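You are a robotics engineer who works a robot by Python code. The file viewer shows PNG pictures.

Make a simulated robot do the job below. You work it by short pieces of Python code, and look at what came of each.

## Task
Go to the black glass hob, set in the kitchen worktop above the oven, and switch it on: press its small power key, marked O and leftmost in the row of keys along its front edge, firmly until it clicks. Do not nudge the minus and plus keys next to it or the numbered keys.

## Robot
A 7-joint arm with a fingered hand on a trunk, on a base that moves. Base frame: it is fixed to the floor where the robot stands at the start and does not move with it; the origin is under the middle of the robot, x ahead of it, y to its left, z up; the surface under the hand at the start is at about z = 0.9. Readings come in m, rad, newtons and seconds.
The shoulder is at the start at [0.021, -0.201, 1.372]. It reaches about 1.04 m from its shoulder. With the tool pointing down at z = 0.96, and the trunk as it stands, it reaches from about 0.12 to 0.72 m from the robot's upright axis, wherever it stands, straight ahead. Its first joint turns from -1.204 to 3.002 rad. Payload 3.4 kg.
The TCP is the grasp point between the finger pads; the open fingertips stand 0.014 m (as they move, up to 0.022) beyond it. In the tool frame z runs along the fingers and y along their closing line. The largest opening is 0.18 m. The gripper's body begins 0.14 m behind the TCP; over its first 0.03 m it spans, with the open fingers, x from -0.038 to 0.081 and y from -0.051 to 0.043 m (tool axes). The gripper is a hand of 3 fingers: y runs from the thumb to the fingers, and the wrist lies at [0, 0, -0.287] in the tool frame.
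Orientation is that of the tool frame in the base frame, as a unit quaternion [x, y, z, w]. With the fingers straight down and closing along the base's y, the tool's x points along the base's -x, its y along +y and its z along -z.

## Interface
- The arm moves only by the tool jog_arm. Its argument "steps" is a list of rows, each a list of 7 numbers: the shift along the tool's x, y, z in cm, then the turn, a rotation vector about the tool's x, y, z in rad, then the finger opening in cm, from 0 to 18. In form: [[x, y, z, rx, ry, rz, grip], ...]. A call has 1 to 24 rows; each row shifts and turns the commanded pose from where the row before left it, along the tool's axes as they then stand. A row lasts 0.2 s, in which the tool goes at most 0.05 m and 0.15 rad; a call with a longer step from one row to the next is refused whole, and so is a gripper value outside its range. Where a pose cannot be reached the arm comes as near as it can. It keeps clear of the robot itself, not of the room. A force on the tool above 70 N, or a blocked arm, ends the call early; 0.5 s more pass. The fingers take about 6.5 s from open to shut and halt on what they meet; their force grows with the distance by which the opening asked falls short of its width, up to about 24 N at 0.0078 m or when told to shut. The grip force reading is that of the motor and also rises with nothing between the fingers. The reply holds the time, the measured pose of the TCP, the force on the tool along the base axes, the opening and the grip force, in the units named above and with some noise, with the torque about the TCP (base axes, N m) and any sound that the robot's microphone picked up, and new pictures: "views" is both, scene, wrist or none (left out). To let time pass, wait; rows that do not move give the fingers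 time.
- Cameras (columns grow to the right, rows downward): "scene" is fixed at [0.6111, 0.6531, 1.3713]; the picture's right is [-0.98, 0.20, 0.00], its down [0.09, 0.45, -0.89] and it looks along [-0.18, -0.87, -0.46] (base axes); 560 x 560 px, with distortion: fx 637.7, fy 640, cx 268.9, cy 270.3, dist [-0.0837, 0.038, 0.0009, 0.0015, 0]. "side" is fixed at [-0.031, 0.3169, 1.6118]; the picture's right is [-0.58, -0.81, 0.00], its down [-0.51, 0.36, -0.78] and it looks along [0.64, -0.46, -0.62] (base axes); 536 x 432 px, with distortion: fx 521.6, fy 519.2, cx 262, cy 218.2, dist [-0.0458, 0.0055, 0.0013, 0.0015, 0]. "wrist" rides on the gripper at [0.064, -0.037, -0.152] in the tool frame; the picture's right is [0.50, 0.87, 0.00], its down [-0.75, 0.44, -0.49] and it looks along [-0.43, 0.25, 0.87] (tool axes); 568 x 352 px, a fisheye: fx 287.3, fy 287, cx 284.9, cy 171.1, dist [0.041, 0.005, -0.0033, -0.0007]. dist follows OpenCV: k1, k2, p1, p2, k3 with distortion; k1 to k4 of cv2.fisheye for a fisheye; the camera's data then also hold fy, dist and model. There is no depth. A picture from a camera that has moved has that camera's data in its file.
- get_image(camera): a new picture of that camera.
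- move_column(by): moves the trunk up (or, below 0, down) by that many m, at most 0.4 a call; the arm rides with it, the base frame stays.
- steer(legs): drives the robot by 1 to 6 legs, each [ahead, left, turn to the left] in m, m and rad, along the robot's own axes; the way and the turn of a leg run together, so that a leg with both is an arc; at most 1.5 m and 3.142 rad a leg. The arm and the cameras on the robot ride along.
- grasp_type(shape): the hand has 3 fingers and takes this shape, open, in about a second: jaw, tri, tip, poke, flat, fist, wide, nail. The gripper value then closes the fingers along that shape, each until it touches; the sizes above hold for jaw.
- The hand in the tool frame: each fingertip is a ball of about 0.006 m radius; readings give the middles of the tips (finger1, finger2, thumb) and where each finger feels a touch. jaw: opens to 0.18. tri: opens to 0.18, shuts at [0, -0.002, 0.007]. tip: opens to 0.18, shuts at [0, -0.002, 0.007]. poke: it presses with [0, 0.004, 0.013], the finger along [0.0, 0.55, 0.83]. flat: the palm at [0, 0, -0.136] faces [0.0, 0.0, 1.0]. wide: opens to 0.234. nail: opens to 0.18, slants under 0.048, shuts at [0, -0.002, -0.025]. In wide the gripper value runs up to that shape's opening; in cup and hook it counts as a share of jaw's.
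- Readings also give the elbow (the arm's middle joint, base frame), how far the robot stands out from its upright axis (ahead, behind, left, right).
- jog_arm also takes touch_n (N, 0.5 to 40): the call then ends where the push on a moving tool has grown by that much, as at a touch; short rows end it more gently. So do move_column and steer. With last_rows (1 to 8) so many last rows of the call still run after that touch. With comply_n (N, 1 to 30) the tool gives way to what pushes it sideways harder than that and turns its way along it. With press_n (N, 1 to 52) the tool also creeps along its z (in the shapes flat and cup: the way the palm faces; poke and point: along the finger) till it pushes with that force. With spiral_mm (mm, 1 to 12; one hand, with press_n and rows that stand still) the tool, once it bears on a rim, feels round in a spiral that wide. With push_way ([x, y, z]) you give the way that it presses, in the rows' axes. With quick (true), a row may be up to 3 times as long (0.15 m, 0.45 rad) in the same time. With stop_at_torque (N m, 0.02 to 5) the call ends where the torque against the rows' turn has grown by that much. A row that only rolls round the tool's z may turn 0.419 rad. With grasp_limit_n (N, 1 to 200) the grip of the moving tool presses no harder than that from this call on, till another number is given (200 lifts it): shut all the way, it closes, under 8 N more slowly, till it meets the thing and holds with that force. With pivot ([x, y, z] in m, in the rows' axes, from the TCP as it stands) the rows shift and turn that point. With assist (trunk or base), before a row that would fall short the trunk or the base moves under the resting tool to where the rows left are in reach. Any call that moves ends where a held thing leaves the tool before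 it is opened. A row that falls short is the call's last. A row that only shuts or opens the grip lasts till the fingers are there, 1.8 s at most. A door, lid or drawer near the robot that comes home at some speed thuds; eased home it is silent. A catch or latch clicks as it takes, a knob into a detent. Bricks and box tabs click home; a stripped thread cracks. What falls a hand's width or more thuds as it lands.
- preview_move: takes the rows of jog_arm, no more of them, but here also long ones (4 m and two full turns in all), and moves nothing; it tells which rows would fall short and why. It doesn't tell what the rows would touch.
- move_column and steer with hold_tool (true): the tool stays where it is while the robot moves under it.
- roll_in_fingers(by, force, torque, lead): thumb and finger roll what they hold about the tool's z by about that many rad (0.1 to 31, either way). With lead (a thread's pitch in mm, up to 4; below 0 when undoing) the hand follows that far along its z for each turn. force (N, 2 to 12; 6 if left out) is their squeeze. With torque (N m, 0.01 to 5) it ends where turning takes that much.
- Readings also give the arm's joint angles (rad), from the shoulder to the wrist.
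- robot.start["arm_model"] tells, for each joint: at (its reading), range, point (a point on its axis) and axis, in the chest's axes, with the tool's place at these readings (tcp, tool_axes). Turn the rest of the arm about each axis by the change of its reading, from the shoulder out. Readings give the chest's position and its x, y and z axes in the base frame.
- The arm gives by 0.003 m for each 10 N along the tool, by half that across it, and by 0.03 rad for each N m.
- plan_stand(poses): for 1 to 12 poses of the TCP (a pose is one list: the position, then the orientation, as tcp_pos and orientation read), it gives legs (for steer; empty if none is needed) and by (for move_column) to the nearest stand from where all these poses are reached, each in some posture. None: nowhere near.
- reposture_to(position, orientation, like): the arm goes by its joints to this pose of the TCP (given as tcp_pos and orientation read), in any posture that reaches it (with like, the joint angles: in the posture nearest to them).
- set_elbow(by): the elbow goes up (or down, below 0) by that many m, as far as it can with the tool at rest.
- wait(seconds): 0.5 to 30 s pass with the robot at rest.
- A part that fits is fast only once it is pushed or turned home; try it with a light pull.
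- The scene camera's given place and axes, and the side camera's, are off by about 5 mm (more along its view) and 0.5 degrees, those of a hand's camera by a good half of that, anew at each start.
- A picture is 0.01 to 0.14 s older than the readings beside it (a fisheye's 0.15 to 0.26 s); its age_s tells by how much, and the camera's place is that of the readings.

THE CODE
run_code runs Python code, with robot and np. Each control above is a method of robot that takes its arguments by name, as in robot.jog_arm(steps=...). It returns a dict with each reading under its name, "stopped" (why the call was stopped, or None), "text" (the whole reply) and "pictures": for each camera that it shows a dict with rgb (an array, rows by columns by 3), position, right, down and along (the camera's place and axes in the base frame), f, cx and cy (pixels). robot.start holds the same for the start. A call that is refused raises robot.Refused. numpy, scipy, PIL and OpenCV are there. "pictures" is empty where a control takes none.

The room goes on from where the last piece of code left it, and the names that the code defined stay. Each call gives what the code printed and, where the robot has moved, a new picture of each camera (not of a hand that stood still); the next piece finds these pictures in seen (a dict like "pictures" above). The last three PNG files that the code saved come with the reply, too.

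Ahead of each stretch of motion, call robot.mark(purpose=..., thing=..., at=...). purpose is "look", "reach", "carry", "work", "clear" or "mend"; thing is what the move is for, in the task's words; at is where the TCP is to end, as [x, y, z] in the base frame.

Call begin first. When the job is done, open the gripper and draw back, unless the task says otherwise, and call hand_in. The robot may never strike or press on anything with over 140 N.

Request:
begin()

```text
The code runs in /workdir/runs/start0.
clock: 0.0
tcp_pos: [0.4184, -0.4297, 1.168]
orientation: [0.0, 1.0, 0.0, 0.0]
force: [-0.5, 0.2, -0.2]
torque: [0.02, 0.02, -0.01]
finger_gap: 0.18
grasp_force: 0.0
shape: jaw
fingertips: [[0.0828, 0.0477, 0.007], [-0.0833, 0.0478, 0.0073], [0.0001, -0.0955, 0.0066]]
joint angles: [1.278, 1.449, -0.998, 2.182, 1.698, -1.822, -0.833]
elbow: [0.0982, -0.5814, 1.3689]
trunk travel left (down, up): [-0.478, 0.064]
robot x, y, heading: [-0.002, -0.0013, -0.001]
stands out: [0.511, 0.278, 0.246, 0.663]
chest position: [0.0033, -0.0086, 1.371]
chest axes: [[1.0, 0.0, -0.0039], [0.0, 1.0, 0.0059], [0.0039, -0.0059, 1.0]]
at 0 s; pictures: scene, wrist, side
```

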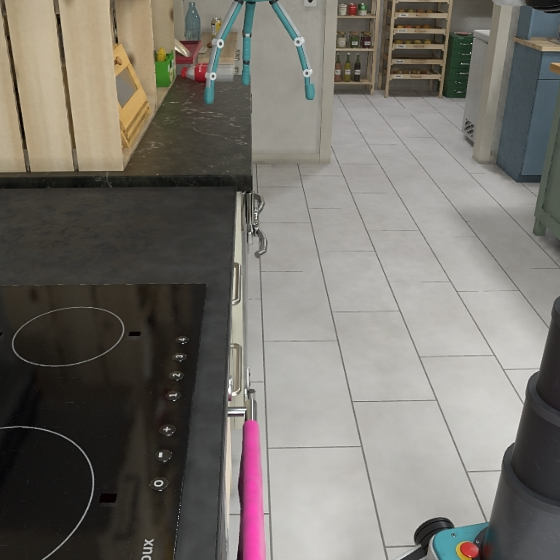

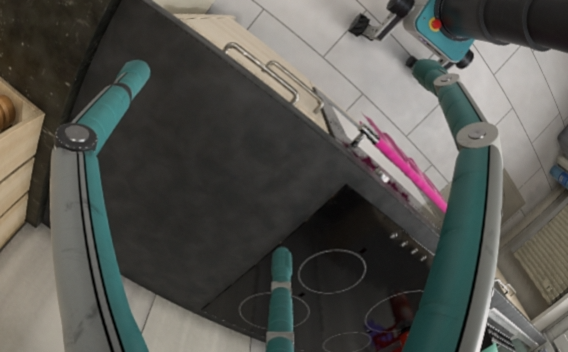

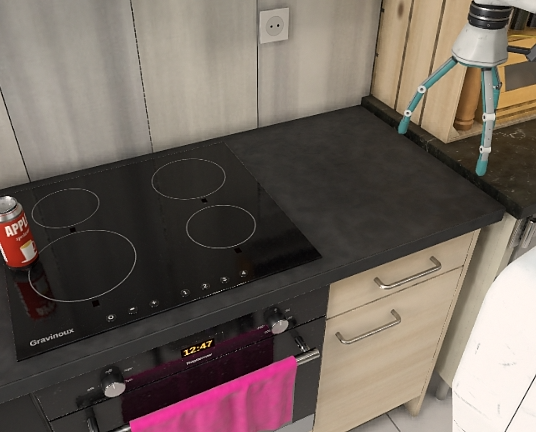

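```python
import cv2
from PIL import Image
print(robot.start.keys())
P=robot.start['pictures']
for k,v in P.items():
    print(k,{a:b for a,b in v.items() if a!='rgb'})
def crop(im,box,s,name):
    Image.fromarray(im).crop(box).resize(((box[2]-box[0])*s,(box[3]-box[1])*s),Image.BICUBIC).save(name)
crop(P['scene']['rgb'],(120,320,230,510),6,'a.png')
crop(P['side']['rgb'],(90,255,270,335),6,'b.png')
print(robot.start['arm_model'])
```

```text
dict_keys(['stopped', 'text', 'clock', 'tcp_pos', 'orientation', 'force', 'torque', 'finger_gap', 'grasp_force', 'shape', 'fingertips', 'joint angles', 'elbow', 'trunk travel left (down, up)', 'robot x, y, heading', 'stands out', 'chest position', 'chest axes', 'pictures', 'arm_model'])
scene {'position': array([0.6111, 0.6531, 1.3713]), 'right': array([-0.9805,  0.1967,  0.    ]), 'down': array([ 0.0897,  0.447 , -0.89  ]), 'along': array([-0.1751, -0.8727, -0.4559]), 'f': 637.7, 'cx': 268.9, 'cy': 270.3, 'fy': 640.0, 'dist': array([-0.0837,  0.038 ,  0.0009,  0.0015,  0.    ]), 'model': 'radial', 'age_s': 0.033}
wrist {'position': array([ 0.3544, -0.4671,  1.3219]), 'right': array([-0.5   ,  0.866 ,  0.0017]), 'down': array([0.7541, 0.4344, 0.4925]), 'along': array([ 0.4257,  0.2475, -0.8703]), 'f': 287.3, 'cx': 284.9, 'cy': 171.1, 'fy': 287.0, 'dist': array([ 0.041 ,  0.005 , -0.0033, -0.0007]), 'model': 'fisheye', 'age_s': 0.243}
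side {'position': array([-0.031 ,  0.3169,  1.6118]), 'right': array([-0.5805, -0.8143,  0.    ]), 'down': array([-0.5054,  0.3603, -0.784 ]), 'along': array([ 0.6384, -0.4551, -0.6207]), 'f': 521.6, 'cx': 262.0, 'cy': 218.2, 'fy': 519.2, 'dist': array([-0.0458,  0.0055,  0.0013,  0.0015,  0.    ]), 'model': 'radial', 'age_s': 0.035}
{'at': [1.27688, 1.4488, -0.99833, 2.18184, 1.69873, -1.82177, -0.83287], 'range': [[-1.15192, 2.96706], [-0.40143, 2.56563], [-2.56563, 2.56563], [0.03491, 2.51327], [-2.86234, 2.86234], [-2.00713, 2.00713], [-3.00197, 3.00197]], 'point': [[0.0177, -0.118, 0.0013], [0.0177, -0.1929, 0.0017], [0.0311, -0.3075, -0.0016], [0.0932, -0.5716, -0.0006], [0.1952, -0.5214, 0.0315], [0.4126, -0.4123, 0.0913], [0.4129, -0.4129, 0.0363]], 'axis': [[0.0, -1.0, 0.0059], [-0.2882, -0.0056, -0.9576], [0.1165, -0.9928, -0.0292], [-0.2726, -0.0603, 0.9602], [0.7153, 0.6547, 0.2442], [0.6729, -0.7396, 0.0117], [0.0048, -0.0115, -0.9999]], 'slides': [False, False, False, False, False, False, False], 'tcp': [0.414, -0.4156, -0.1959], 'tool_axes': [[-1.0, -0.0003, -0.0048], [-0.0002, 0.9999, -0.0115], [0.0048, -0.0115, -0.9999]]}
at 0 s; pictures: a.png, b.png
```

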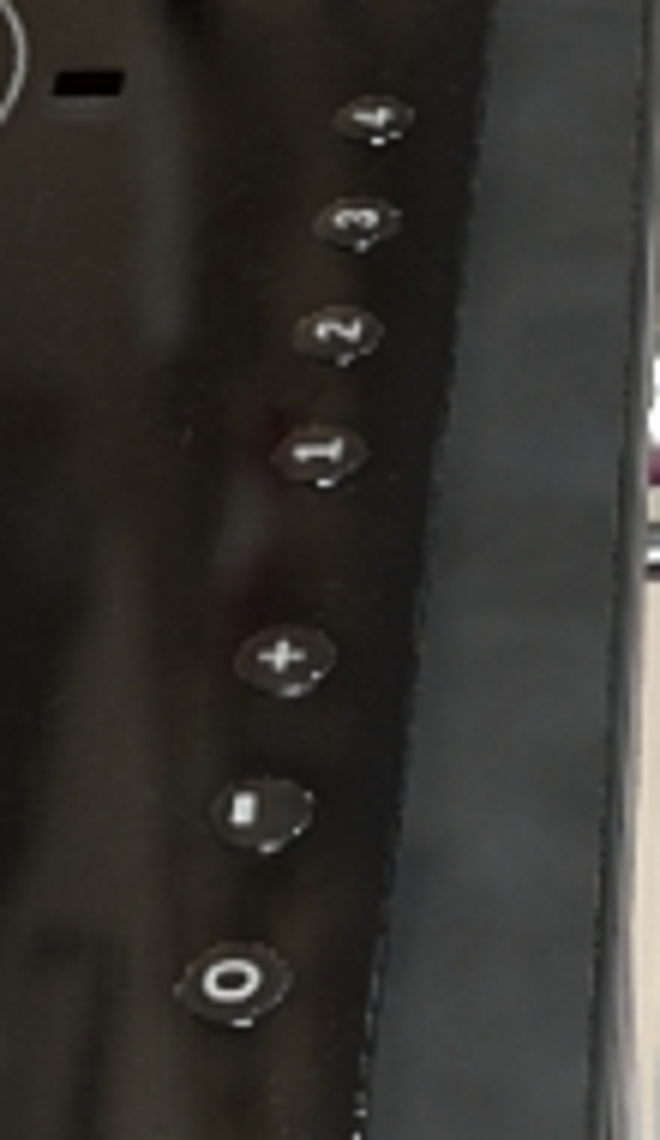

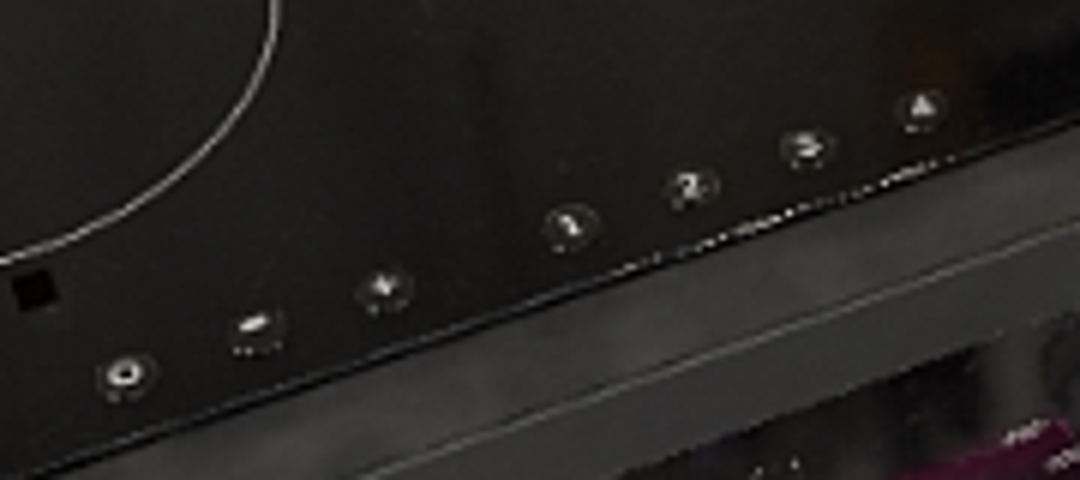

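```python
from scipy.spatial.transform import Rotation as R
def ray(c,u,v):
    K=np.array([[c['f'],0,c['cx']],[0,c['fy'],c['cy']],[0,0,1.]])
    p=np.array([[[u,v]]],float)
    if c['model']=='fisheye': n=cv2.fisheye.undistortPoints(p,K,np.array(c['dist']))[0,0]
    else: n=cv2.undistortPoints(p,K,np.array(c['dist']))[0,0]
    d=n[0]*np.array(c['right'])+n[1]*np.array(c['down'])+np.array(c['along'])
    return np.array(c['position']),d/np.linalg.norm(d)
def proj(c,X):
    K=np.array([[c['f'],0,c['cx']],[0,c['fy'],c['cy']],[0,0,1.]])
    d=np.array(X)-c['position']
    q=np.array([[[d@c['right'],d@c['down'],d@c['along']]]])
    if c['model']=='fisheye': return cv2.fisheye.projectPoints(q,np.zeros(3),np.zeros(3),K,np.array(c['dist']))[0][0,0]
    return cv2.projectPoints(q,np.zeros(3),np.zeros(3),K,np.array(c['dist']))[0][0,0]
def tri(rays):
    A=np.zeros((3,3));b=np.zeros(3)
    for o,d in rays:
        M=np.eye(3)-np.outer(d,d);A+=M;b+=M@o
    X=np.linalg.solve(A,b)
    return X,[np.linalg.norm(np.cross(X-o,d)) for o,d in rays]
def onz(r,z):
    o,d=r;return o+d*(z-o[2])/d[2]
ka=[(234,982),(263,813),(285,659),(320,453),(339,332),(357,221),(375,118)]
kb=[(126,375),(257,328),(385,288),(571,226),(691,186),(807,147),(922,107)]
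ka=[(120+(u+.5)/6-.5,320+(v+.5)/6-.5) for u,v in ka]
kb=[(90+(u+.5)/6-.5,255+(v+.5)/6-.5) for u,v in kb]
np.set_printoptions(precision=4,suppress=True)
keys=[]
for n,a,b in zip('O-+1234',ka,kb):
    X,e=tri([ray(P['scene'],*a),ray(P['side'],*b)]);keys.append(X)
    print(n,X,np.array(e),proj(P['wrist'],X))
s=robot.start
Rt=R.from_quat(s['orientation'])
for f in s['fingertips']:
    X=np.array(s['tcp_pos'])+Rt.apply(f)
    print(X,[proj(P[c],X) for c in ('scene','side','wrist')])
crop(P['scene']['rgb'],(190,40,330,120),6,'a.png')
crop(P['side']['rgb'],(385,90,525,190),6,'b.png')
crop(P['wrist']['rgb'],(330,170,460,290),6,'c.png')
```

```text
O [0.6277 0.1795 0.8983] [0.0003 0.0003] [447.5006 278.1083]
- [0.6211 0.1402 0.8988] [0.0004 0.0004] [440.8165 273.0787]
+ [0.6147 0.1006 0.8981] [0.0001 0.0001] [433.316  267.3086]
1 [0.6043 0.0416 0.8983] [0. 0.] [421.3546 258.0263]
2 [0.5977 0.0021 0.8981] [0. 0.] [412.2897 251.1476]
3 [ 0.5911 -0.0371  0.8982] [0.0001 0.0001] [402.6344 243.8112]
4 [ 0.5843 -0.0768  0.8984] [0.0004 0.0004] [392.0067 235.7627]
[ 0.3356 -0.382   1.161 ] [array([309.189 ,  88.2347]), array([483.8423, 166.5133]), array([424.4733,  76.065 ])]
[ 0.5017 -0.3819  1.1607] [array([209.1427,  92.6305]), array([405.8833, 126.0765]), array([284.7241, 256.789 ])]
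[ 0.4183 -0.5252  1.1614] [array([245.6532,  74.564 ]), array([493.3257, 122.315 ]), array([145.2609,  76.2911])]
at 0 s; pictures: a.png, b.png, c.png
```

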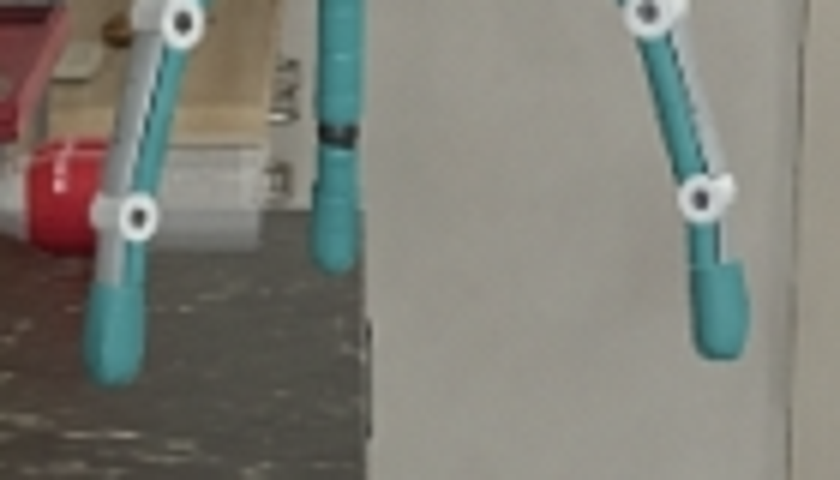

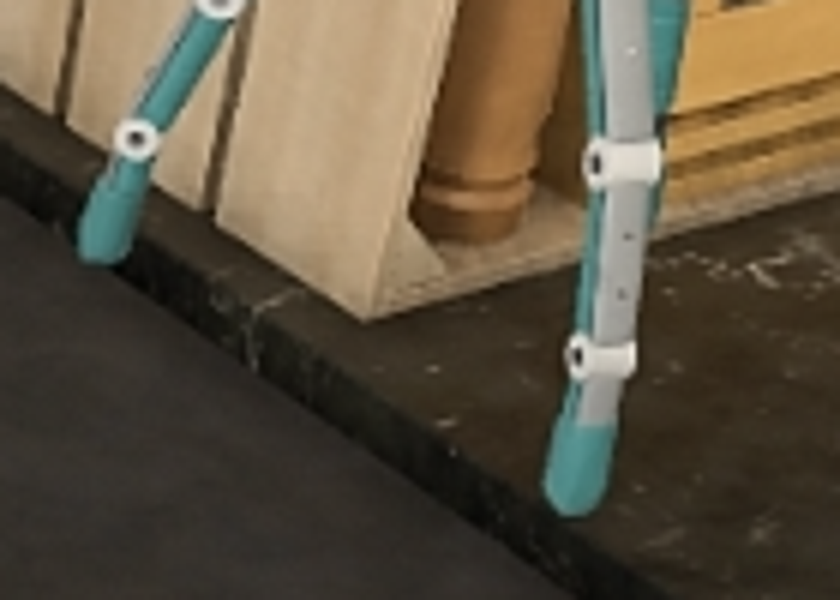

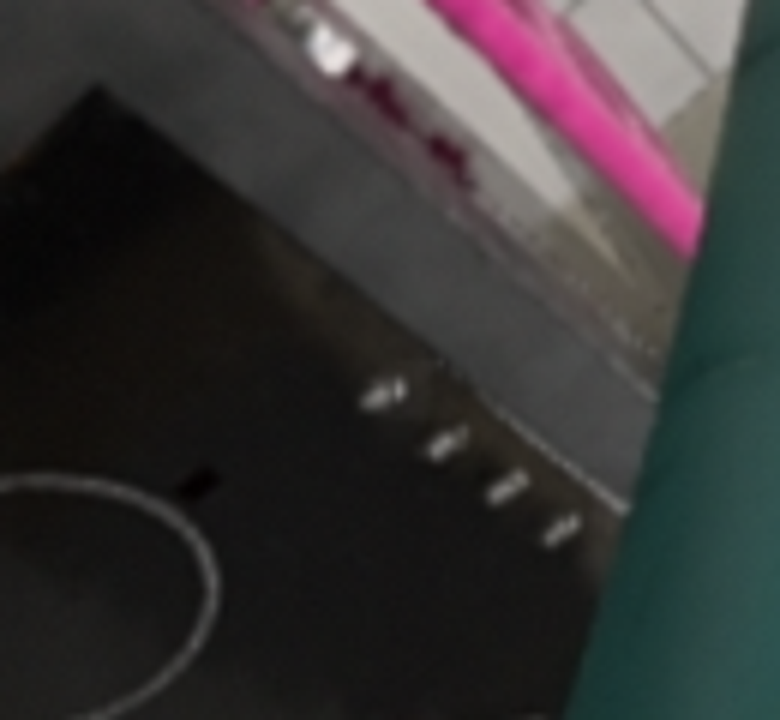

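```python
from scipy.optimize import least_squares
def adj(c,p):
    c=dict(c);B=np.array([c['right'],c['down'],c['along']]).T
    B2=B@R.from_rotvec(p[3:]).as_matrix()
    c['position']=np.array(c['position'])+B@p[:3];c['right'],c['down'],c['along']=B2.T
    return c
tips=[np.array(s['tcp_pos'])+Rt.apply(f) for f in s['fingertips']]
def uc(box,sc,u,v): return (box[0]+(u+.5)/sc-.5,box[1]+(v+.5)/sc-.5)
obs=[]  # cam name, cam, key index or point, uv, sigma
for i in range(7):
    obs+= [('scene',P['scene'],i,ka[i],.4),('side',P['side'],i,kb[i],.4)]
for i,uv in zip((6,5,4,3),[(381,396),(444,446),(504,490),(559,531)]):
    obs.append(('wrist',P['wrist'],i,uc((330,170),6,*uv),.7))
for t,uv in zip(tips,[(721,337),(114,362),(336,252)]): obs.append(('scene',P['scene'],t,uc((190,40),6,*uv),1))
for t,uv in zip(tips,[(571,492),(103,245)]): obs.append(('side',P['side'],t,uc((385,90),6,*uv),1))
ci={'scene':0,'side':1,'wrist':2}
def solve(obs):
    def res(x):
        cp=x[:18].reshape(3,6);Kx=x[18:].reshape(7,3);r=[]
        for n,c,k,uv,sg in obs:
            X=Kx[k] if isinstance(k,int) else k
            r+=list((proj(adj(c,cp[ci[n]]),X)-uv)/sg)
        sg=np.array([.004,.004,.007,.007,.007,.007])
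        r+=list(cp[0]/sg)+list(cp[1]/sg)+list(cp[2]/(sg*.6))
        return np.array(r)
    o=least_squares(res,np.r_[np.zeros(18),np.ravel(keys)],x_scale=.005)
    sd=np.sqrt(np.diag(np.linalg.inv(o.jac.T@o.jac)))
    return o.x[:18].reshape(3,6),o.x[18:].reshape(7,3),sd[18:21],o
cp,Kx,sd,o=solve(obs);print(cp,Kx,sd,o.cost)
print('can',onz(ray(P['side'],24,262),.9))
fing=np.array([0,.55,.83]);fing/=np.linalg.norm(fing);tilt=np.arctan2(.55,.83)
R0=R.from_quat([0,1,0,0])
def Rk(yaw,t=tilt): return R.from_euler('z',yaw)*R0*R.from_euler('x',t)
print(Rk(0).apply(fing))
pp=np.array([0,.004,.013])
for yaw in (0,30,45,60,75,90,120):
    Rg=Rk(np.radians(yaw));g=Kx[0]+[0,0,.05]-Rg.apply(pp)
    rows=[list(Rt.inv().apply(g-s['tcp_pos'])*100)+list((Rt.inv()*Rg).as_rotvec())+[18],list(fing*6.5)+[0,0,0,18]]
    w=g+Rg.apply([0,0,-.287])-[0,0,.05]
    print(yaw,w,np.linalg.norm(w-[.021,-.201,1.372]),robot.preview_move(steps=rows)['text'])
```

```text
[[ 0.0005 -0.0031  0.0025  0.0086  0.0003 -0.0024]
 [ 0.0014 -0.002  -0.0031  0.0048  0.0046 -0.0029]
 [-0.0009  0.0008  0.0007 -0.0012 -0.0018  0.001 ]] [[ 0.6251  0.1732  0.9047]
 [ 0.6184  0.1341  0.9052]
 [ 0.6121  0.0944  0.9049]
 [ 0.6017  0.0355  0.9056]
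 [ 0.5952 -0.004   0.9057]
 [ 0.5886 -0.0432  0.9059]
 [ 0.5817 -0.0829  0.9063]] [0.0025 0.0032 0.0036] 3.9235973959262846
can [0.8632 0.2667 0.9   ]
[ 0.  0. -1.]
0 [0.6251 0.3356 1.157 ] 0.8361427841643162 would fall short: row 1, 2 (row 1: joint 2 at its end (1 is at the shoulder); short by 0.078 m and 0.07 rad; no clear posture reaches the last pose from here; it does with the base 0.071 m ahead and 0.071 to the left and the trunk moved by -0.15; it does with the tool turned by [0.367, -0.314, 0.209] rad about the base axes; with assist the robot looks for a place from which the rows are in reach)
fingertips at the last pose, as now bent (base frame): [[0.541, 0.214, 0.871], [0.707, 0.215, 0.872], [0.624, 0.095, 0.951]]
30 [0.544  0.3138 1.157 ] 0.7646908276783589 would fall short: row 1, 2 (row 1: joint 2 at its end (1 is at the shoulder); short by 0.024 m and 0.035 rad; the last pose is in reach with the trunk moved by -0.3 m; with assist the robot looks for a place from which the rows are in reach)
fingertips at the last pose, as now bent (base frame): [[0.532, 0.168, 0.872], [0.675, 0.251, 0.872], [0.664, 0.105, 0.951]]
45 [0.5103 0.288  1.157 ] 0.7244340011994245 every row is in reach
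fingertips at the last pose, as now bent (base frame): [[0.537, 0.144, 0.872], [0.654, 0.262, 0.871], [0.68, 0.118, 0.951]]
60 [0.4845 0.2544 1.157 ] 0.6844383269486595 every row is in reach
fingertips at the last pose, as now bent (base frame): [[0.547, 0.123, 0.872], [0.63, 0.266, 0.871], [0.693, 0.135, 0.951]]
75 [0.4683 0.2152 1.157 ] 0.6477235084148746 every row is in reach
fingertips at the last pose, as now bent (base frame): [[0.563, 0.105, 0.872], [0.606, 0.265, 0.871], [0.701, 0.154, 0.951]]
90 [0.4628 0.1732 1.157 ] 0.6175819970594932 every row is in reach
fingertips at the last pose, as now bent (base frame): [[0.584, 0.092, 0.872], [0.584, 0.258, 0.871], [0.704, 0.175, 0.951]]
120 [0.4845 0.092  1.157 ] 0.5890090685138768 every row is in reach
fingertips at the last pose, as now bent (base frame): [[0.63, 0.083, 0.872], [0.547, 0.226, 0.871], [0.693, 0.215, 0.951]]
at 0 s; pictures: scene, wrist, side
```

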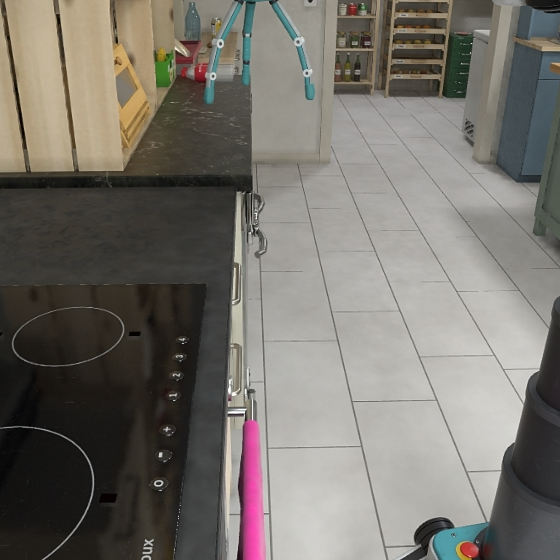

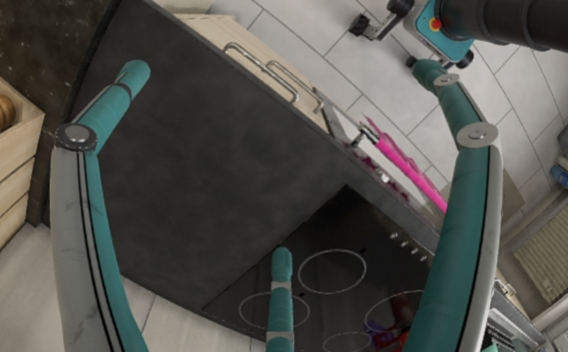

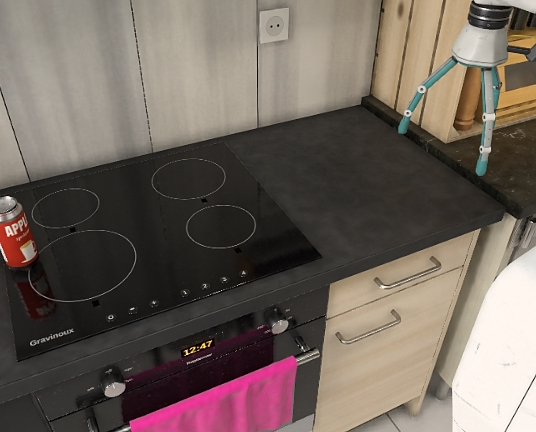

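```python
Rg=Rk(np.radians(60))
hover=Kx[0]+[0,0,.045]-Rg.apply(pp)
robot.mark(purpose='reach',thing='power key marked O on the hob',at=hover.tolist())
r=robot.grasp_type(shape='poke');print(r['text'])
for f in r['fingertips']: print(Rg.apply(np.array(f)-pp))
```

```text
clock: 1.6
tcp_pos: [0.418, -0.4302, 1.1683]
orientation: [0.0, 1.0, 0.001, -0.001]
force: [0.1, 0.0, 0.0]
torque: [0.01, -0.01, 0.02]
finger_gap: 0.0
grasp_force: 0.2
shape: poke
fingertips: [[0.0131, 0.009, -0.0412], [-0.0127, 0.0071, -0.0412], [0.0001, 0.0034, 0.0067]]
joint angles: [1.278, 1.45, -0.998, 2.182, 1.7, -1.822, -0.834]
elbow: [0.0982, -0.5814, 1.3689]
trunk travel left (down, up): [-0.478, 0.064]
robot x, y, heading: [-0.002, -0.0013, -0.001]
stands out: [0.503, 0.278, 0.246, 0.663]
chest position: [0.0033, -0.0086, 1.371]
chest axes: [[1.0, 0.0, -0.0039], [0.0, 1.0, 0.0059], [0.0039, -0.0059, 1.0]]
[-0.0361  0.0057  0.0424]
[-0.0218  0.0273  0.0435]
[-0.0026  0.0014  0.0056]
at 2 s; pictures: scene, wrist, side
```

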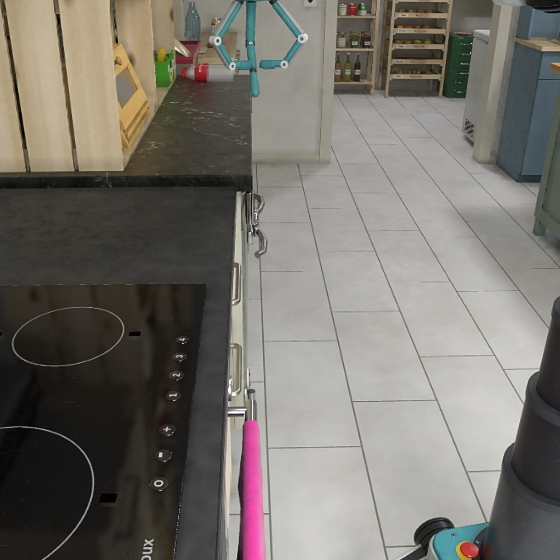

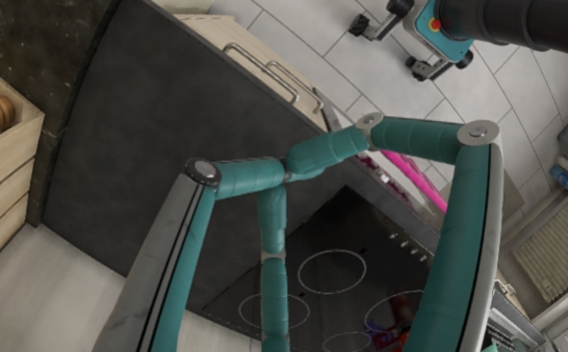

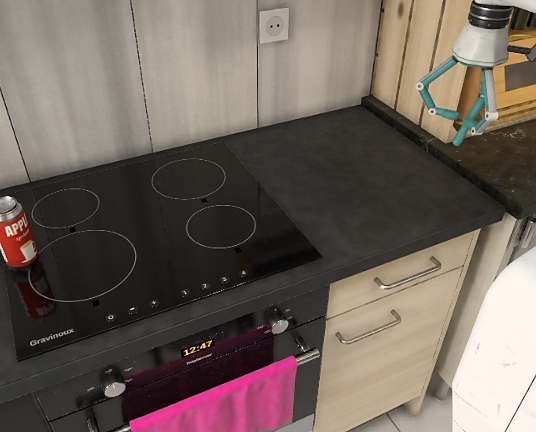

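```python
seen0={k:dict(v) for k,v in seen.items()};r0=r
ball=np.array([0,.0034,.0067])
def rows_from(p0,Ra,poses,grip):
    rows=[];p,Rc=np.array(p0),Ra
    for q,Rq in poses:
        rows.append([float(x) for x in list(Rc.inv().apply(q-p)*100)+list((Rc.inv()*Rq).as_rotvec())+[grip]]);p,Rc=q,Rq
    return rows
p0=np.array(r['tcp_pos']);Ra=R.from_quat(r['orientation'])
hover=Kx[0]+[0,0,.036]-Rg.apply(ball)
ctrl=hover+[-.01,-.03,.17]
t=np.linspace(0,1,400)[:,None];C=(1-t)**2*p0+2*t*(1-t)*ctrl+t**2*hover
L=np.r_[0,np.cumsum(np.linalg.norm(np.diff(C,axis=0),axis=1))]
v=np.r_[.25,.55,.85,np.ones(13),.85,.65,.4,.2];u=np.cumsum(v)/v.sum()
rv=(Ra.inv()*Rg).as_rotvec()
poses=[(np.array([np.interp(a*L[-1],L,C[:,i]) for i in range(3)]),Ra*R.from_rotvec(rv*min(1,a/.93))) for a in u]
rows=rows_from(p0,Ra,poses,0)
print(max(np.linalg.norm(x[:3]) for x in rows),max(np.linalg.norm(x[3:6]) for x in rows))
pv=robot.preview_move(steps=rows)['text'];print(pv)
if 'every row is in reach' in pv:
    robot.mark(purpose='reach',thing='power key marked O on the hob',at=hover.tolist())
    r=robot.jog_arm(steps=rows);print(r['text'],hover)
```

```text
4.2099145717198985 0.07623831136192386
every row is in reach
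fingertips at the last pose, as now bent (base frame): [[0.591, 0.179, 0.978], [0.605, 0.201, 0.978], [0.625, 0.174, 0.941]]
clock: 6.8
tcp_pos: [0.6233, 0.1748, 0.9468]
orientation: [-0.481, 0.827, -0.251, 0.146]
force: [0.3, -0.8, -0.5]
torque: [-0.01, -0.02, -0.01]
finger_gap: 0.0
grasp_force: 0.0
shape: poke
fingertips: [[0.0131, 0.0084, -0.0455], [-0.0138, 0.008, -0.047], [0.0004, -0.0005, 0.0067]]
joint angles: [1.389, -0.236, -1.963, 1.253, 0.983, -1.501, -0.963]
elbow: [0.3792, -0.0841, 1.2927]
joints allow a turn about the tool's z of: [4.538, -2.094]
trunk travel left (down, up): [-0.478, 0.064]
robot x, y, heading: [-0.002, -0.0013, -0.001]
stands out: [0.64, 0.278, 0.307, 0.273]
chest position: [0.0058, 0.0003, 1.3708]
chest axes: [[1.0, 0.0, -0.0054], [0.0, 1.0, 0.0005], [0.0054, -0.0005, 1.0]] [0.6244 0.1736 0.9482]
at 7 s; pictures: scene, wrist, side
```

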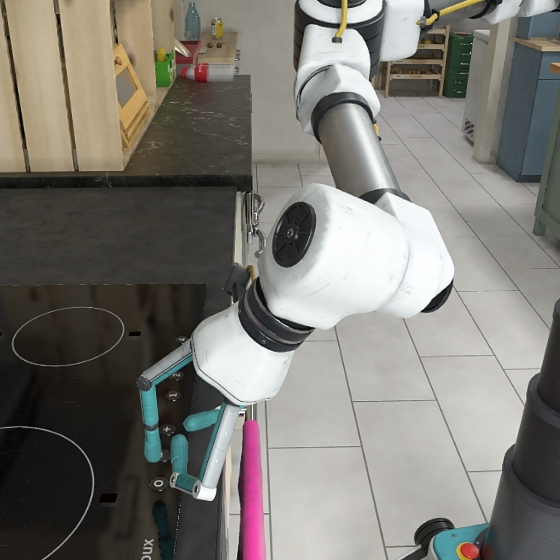

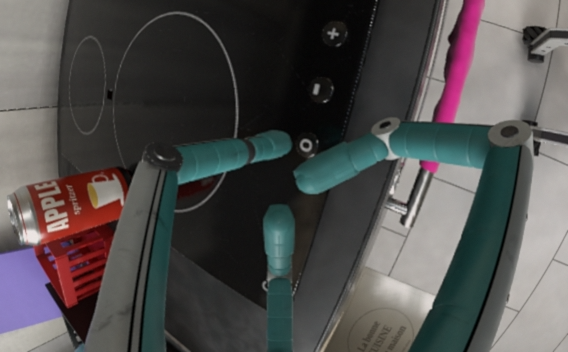

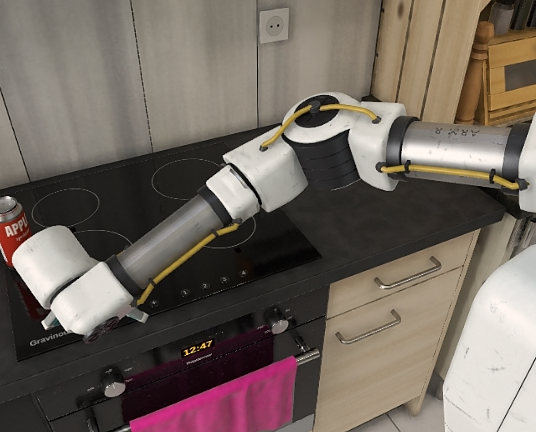

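```python
S1={k:dict(v) for k,v in seen.items()};r1=r
crop(S1['wrist']['rgb'],(240,10,370,200),6,'a.png')
im=(255*(S1['scene']['rgb']/255.)**.65).astype(np.uint8)
crop(im,(125,420,205,540),9,'b.png')
R1=R.from_quat(r['orientation']);tp=[np.array(r['tcp_pos'])+R1.apply(f) for f in r['fingertips']]
print(tp)
for n in ('scene','wrist'):
    c=adj(S1[n],cp[ci[n]])
    print(n,[proj(c,k) for k in Kx[:3]],'tip',proj(c,tp[2]),'mirror',proj(c,tp[2]*[1,1,-1]+[0,0,2*.903]))
```

```text
[array([0.5888, 0.1794, 0.98  ]), array([0.6016, 0.203 , 0.9814]), array([0.6267, 0.1724, 0.9415])]
scene [array([158.6441, 483.3231]), array([163.2751, 454.9097]), array([167.1112, 429.4515])] tip [153.8439 454.8526] mirror [160.3521 511.8535]
wrist [array([314.0852, 141.9314]), array([327.5946,  88.3596]), array([340.6649,  33.2348])] tip [288.2803 145.0183] mirror [331.0053 137.1537]
at 7 s; pictures: a.png, b.png
```

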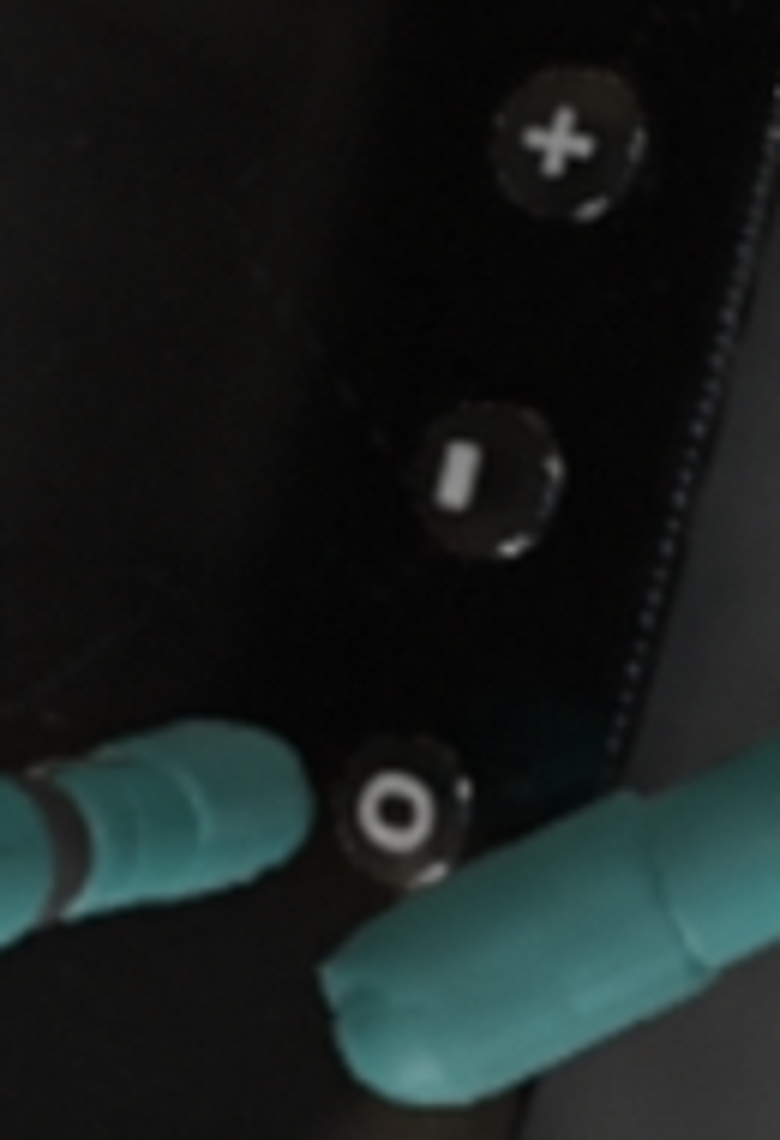

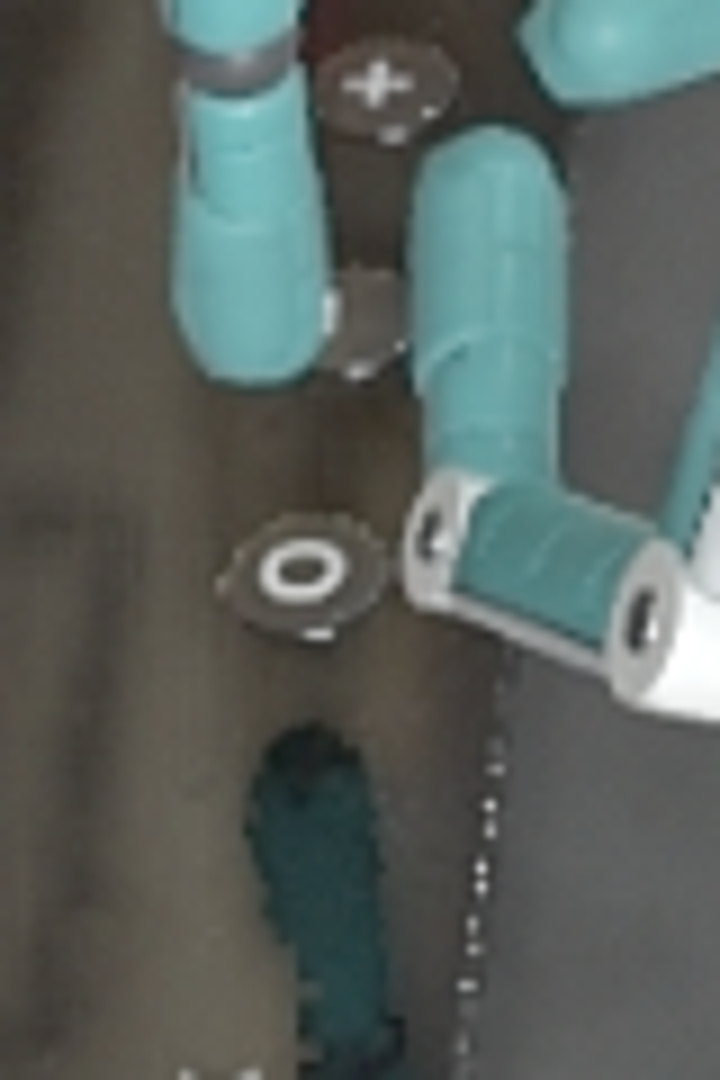

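```python
obs2=list(obs)
for i,uv in enumerate([(403,811),(491,479),(571,142)]): obs2.append(('wrist',S1['wrist'],i,uc((240,10),6,*uv),.7))
tw=uc((240,10),6,256,803);ts=uc((125,420),9,254,337);tm=uc((125,420),9,310,767)
def res(x):
    cp=x[:18].reshape(3,6);K=x[18:39].reshape(7,3);T=x[39:42];zg=x[42];w2=x[43:49];r=[]
    def cam(n,c): return adj(c,cp[ci[n]]+(w2 if c is S1['wrist'] else 0))
    for n,c,k,uv,sg in obs2:
        r+=list((proj(cam(n,c),K[k] if isinstance(k,int) else k)-uv)/sg)
    r+=list(proj(cam('wrist',S1['wrist']),T)-tw)+list((proj(cam('scene',S1['scene']),T)-ts)/.7)+list((proj(cam('scene',S1['scene']),T*[1,1,-1]+[0,0,2*zg])-tm)/.7)
    r+=list((T-tp[2])/.002)+[(K[0,2]-zg-.001)/.001]+list(w2/np.array([.001]*3+[.005]*3))
    sg=np.array([.004,.004,.007,.007,.007,.007])
    return np.array(r+list(cp[0]/sg)+list(cp[1]/sg)+list(cp[2]/(sg*.6)))
o=least_squares(res,np.r_[cp.ravel(),Kx.ravel(),tp[2],.903,np.zeros(6)],x_scale=.005)
K2=o.x[18:39].reshape(7,3);T=o.x[39:42]
print(o.cost,K2,T,o.x[42:],o.x[:18].reshape(3,6),'offset',K2[0]-T)
print(S1['wrist']['position'],np.array(r1['tcp_pos'])+R1.apply([.064,-.037,-.152]),S1['wrist']['along'],R1.apply([-.4257,.2475,.8703]))
```

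```text
6.221035886102753 [[ 0.6247  0.1761  0.9097]
 [ 0.618   0.1365  0.9092]
 [ 0.6117  0.097   0.9087]
 [ 0.6015  0.038   0.909 ]
 [ 0.595  -0.0015  0.9088]
 [ 0.5885 -0.0407  0.9089]
 [ 0.5816 -0.0804  0.9091]] [0.6273 0.1727 0.9412] [ 0.9091  0.0004 -0.0001  0.0001  0.0003  0.0019 -0.001 ] [[ 0.0007 -0.0041  0.0046  0.0083 -0.     -0.0017]
 [ 0.0009 -0.0027 -0.0059  0.0051  0.0035  0.0012]
 [ 0.0012  0.0017  0.0009 -0.0042 -0.0002  0.0018]] offset [-0.0026  0.0034 -0.0315]
[0.5446 0.1462 1.0963] [0.545  0.1457 1.0937] [ 0.4544  0.2313 -0.8603] [ 0.4521  0.2326 -0.861 ]
at 7 s; pictures: none, as the robot has not moved
```

```python
off=(K2[0]-T)*[1,1,0]
dz=[.005,.007,.005,.003,.002]+[.0015]*11
fr=[.3,.4,.3]+[0]*13
rows=[[float(x) for x in Rg.inv().apply(off*f+[0,0,-d])*100]+[0,0,0,0] for d,f in zip(dz,fr)]
goal=np.array(r1['tcp_pos'])+off+[0,0,-.029]
robot.mark(purpose='work',thing='power key marked O on the hob',at=goal.tolist())
r=robot.jog_arm(steps=rows,touch_n=8);print(r['stopped']);print(r['text'])
```

```text
stopped in row 16: the force on the tool changed by as much as was asked; the commanded pose now lies on the row's line, as far along as the tool got
clock: 10.5
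tcp_pos: [0.6222, 0.178, 0.9176]
orientation: [-0.48, 0.827, -0.252, 0.147]
force: [-0.7, 0.7, 1.2]
torque: [0.0, 0.0, -0.04]
finger_gap: 0.0
grasp_force: 0.1
shape: poke
fingertips: [[0.0131, 0.0084, -0.0455], [-0.0138, 0.008, -0.047], [0.0004, -0.0005, 0.0067]]
touch: [-, -, [0.0, 0.0001, 0.014]]
joint angles: [1.335, -0.262, -1.995, 1.185, 0.953, -1.463, -0.965]
elbow: [0.3695, -0.0734, 1.2725]
joints allow a turn about the tool's z of: [4.538, -2.094]
trunk travel left (down, up): [-0.478, 0.064]
robot x, y, heading: [-0.0021, -0.0013, -0.001]
stands out: [0.638, 0.278, 0.31, 0.274]
chest position: [0.0039, -0.0009, 1.3719]
chest axes: [[1.0, 0.0, -0.0048], [0.0, 1.0, 0.0006], [0.0048, -0.0006, 1.0]]
heard: click
stopped in row 16: the force on the tool changed by as much as was asked; the commanded pose now lies on the row's line, as far along as the tool got
at 10 s; pictures: scene, wrist, side
```

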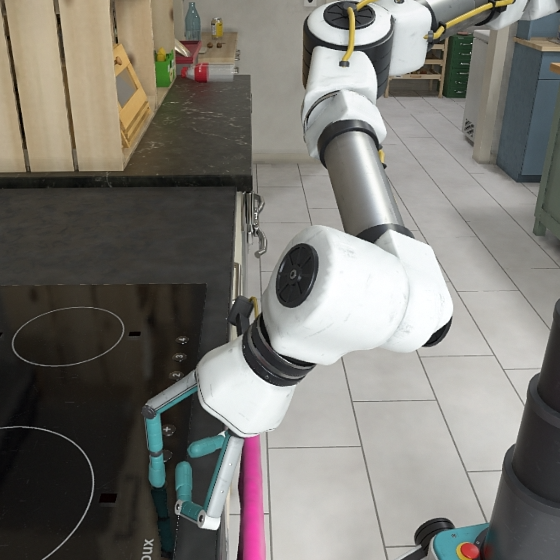

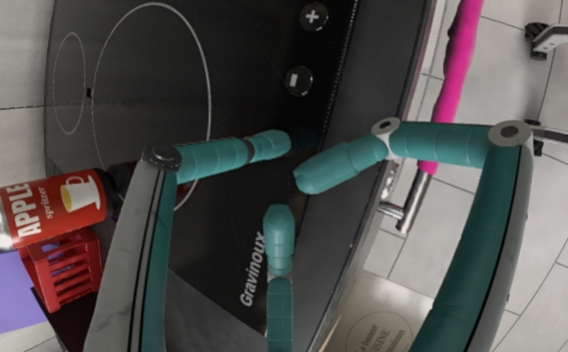

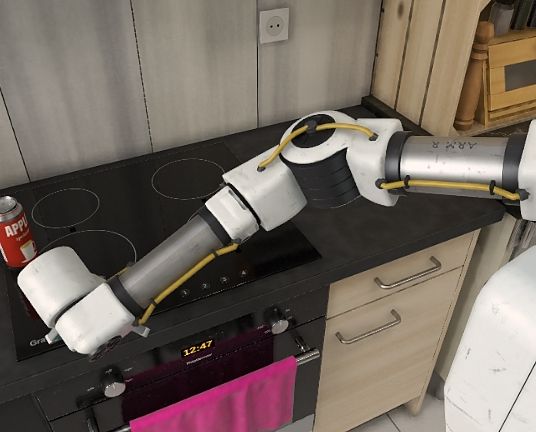

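```python
ds=np.array([[0,0,.008],[0,0,.02],[-.006,-.004,.033],[-.015,-.01,.035],[-.018,-.013,.03],[-.014,-.01,.018],[-.006,-.004,.007]])
rows=[[float(x) for x in Rg.inv().apply(d)*100]+[0,0,0,0] for d in ds]
pv=robot.preview_move(steps=rows)['text'];print(pv)
end=np.array(r['tcp_pos'])+ds.sum(0)
if 'every row is in reach' in pv:
    robot.mark(purpose='clear',thing='power key marked O on the hob',at=end.tolist())
    r=robot.jog_arm(steps=rows);print(r['text'])
```

```text
every row is in reach
fingertips at the last pose, as now bent (base frame): [[0.527, 0.142, 1.101], [0.54, 0.166, 1.102], [0.565, 0.136, 1.061]]
clock: 13.0
tcp_pos: [0.5615, 0.1377, 1.0674]
orientation: [-0.479, 0.828, -0.252, 0.146]
force: [-0.4, 0.3, -0.1]
torque: [0.0, 0.0, 0.02]
finger_gap: 0.0
grasp_force: 0.0
shape: poke
fingertips: [[0.0131, 0.0084, -0.0455], [-0.0138, 0.008, -0.047], [0.0004, -0.0005, 0.0067]]
joint angles: [1.552, -0.061, -1.791, 1.712, 1.079, -1.759, -0.834]
elbow: [0.4035, -0.1462, 1.3572]
joints allow a turn about the tool's z of: [4.014, -2.269]
trunk travel left (down, up): [-0.478, 0.064]
robot x, y, heading: [-0.002, -0.0013, -0.001]
stands out: [0.579, 0.278, 0.272, 0.27]
chest position: [0.0056, -0.0013, 1.3722]
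chest axes: [[1.0, 0.0, -0.0053], [0.0, 1.0, 0.0011], [0.0053, -0.0011, 1.0]]
at 13 s; pictures: scene, wrist, side
```

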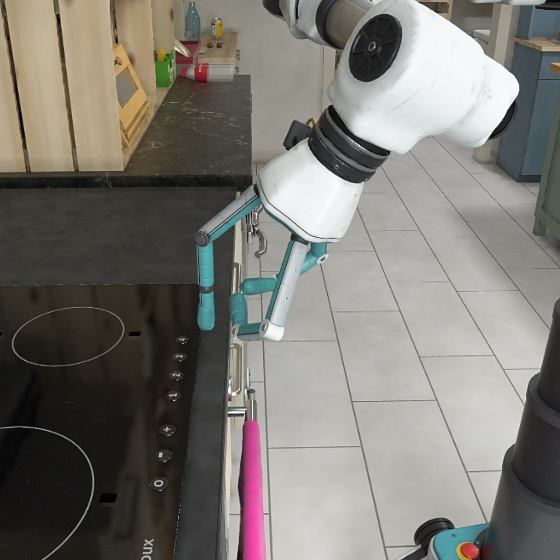

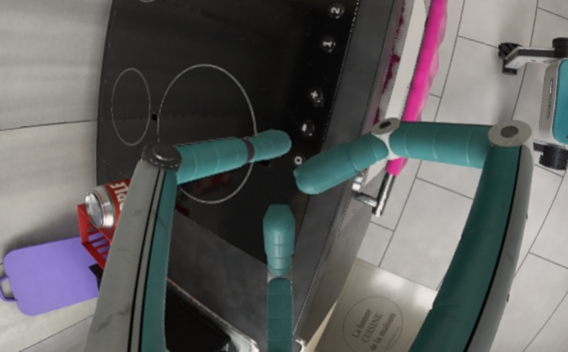

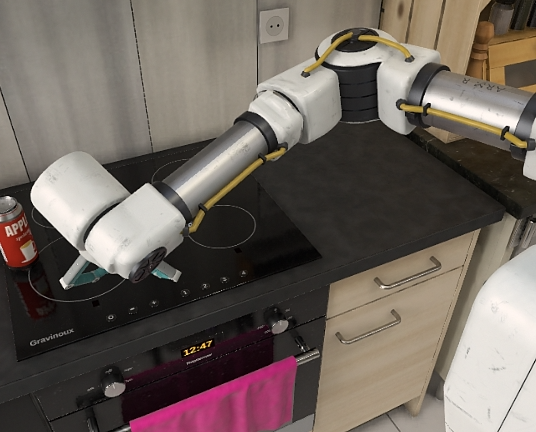

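```python
def avg(n,k=6): return np.mean([robot.get_image(camera=n)['pictures'][n]['rgb'].astype(float) for _ in range(k)],0)
A=avg('scene');B=avg('side')
A0=(P['scene']['rgb'].astype(float)+seen0['scene']['rgb'])/2;B0=(P['side']['rgb'].astype(float)+seen0['side']['rgb'])/2
g=lambda x:(255*(x/255.)**.65).astype(np.uint8)
a=np.hstack([g(A0[280:560,0:220]),g(A[280:560,0:220]),np.clip(abs(A-A0)[280:560,0:220]*6,0,255).astype(np.uint8)])
Image.fromarray(cv2.resize(a,None,fx=2.5,fy=2.5,interpolation=cv2.INTER_CUBIC)).save('a.png')
b=np.vstack([g(B0[230:370,0:330]),g(B[230:370,0:330])])
Image.fromarray(cv2.resize(b,None,fx=4,fy=4,interpolation=cv2.INTER_CUBIC)).save('b.png')
c=np.hstack([g(A0[440:510,95:185]),g(A[440:510,95:185])])
Image.fromarray(cv2.resize(c,None,fx=8,fy=8,interpolation=cv2.INTER_CUBIC)).save('c.png')
```

```text
at 13 s; pictures: a.png, b.png, c.png
```

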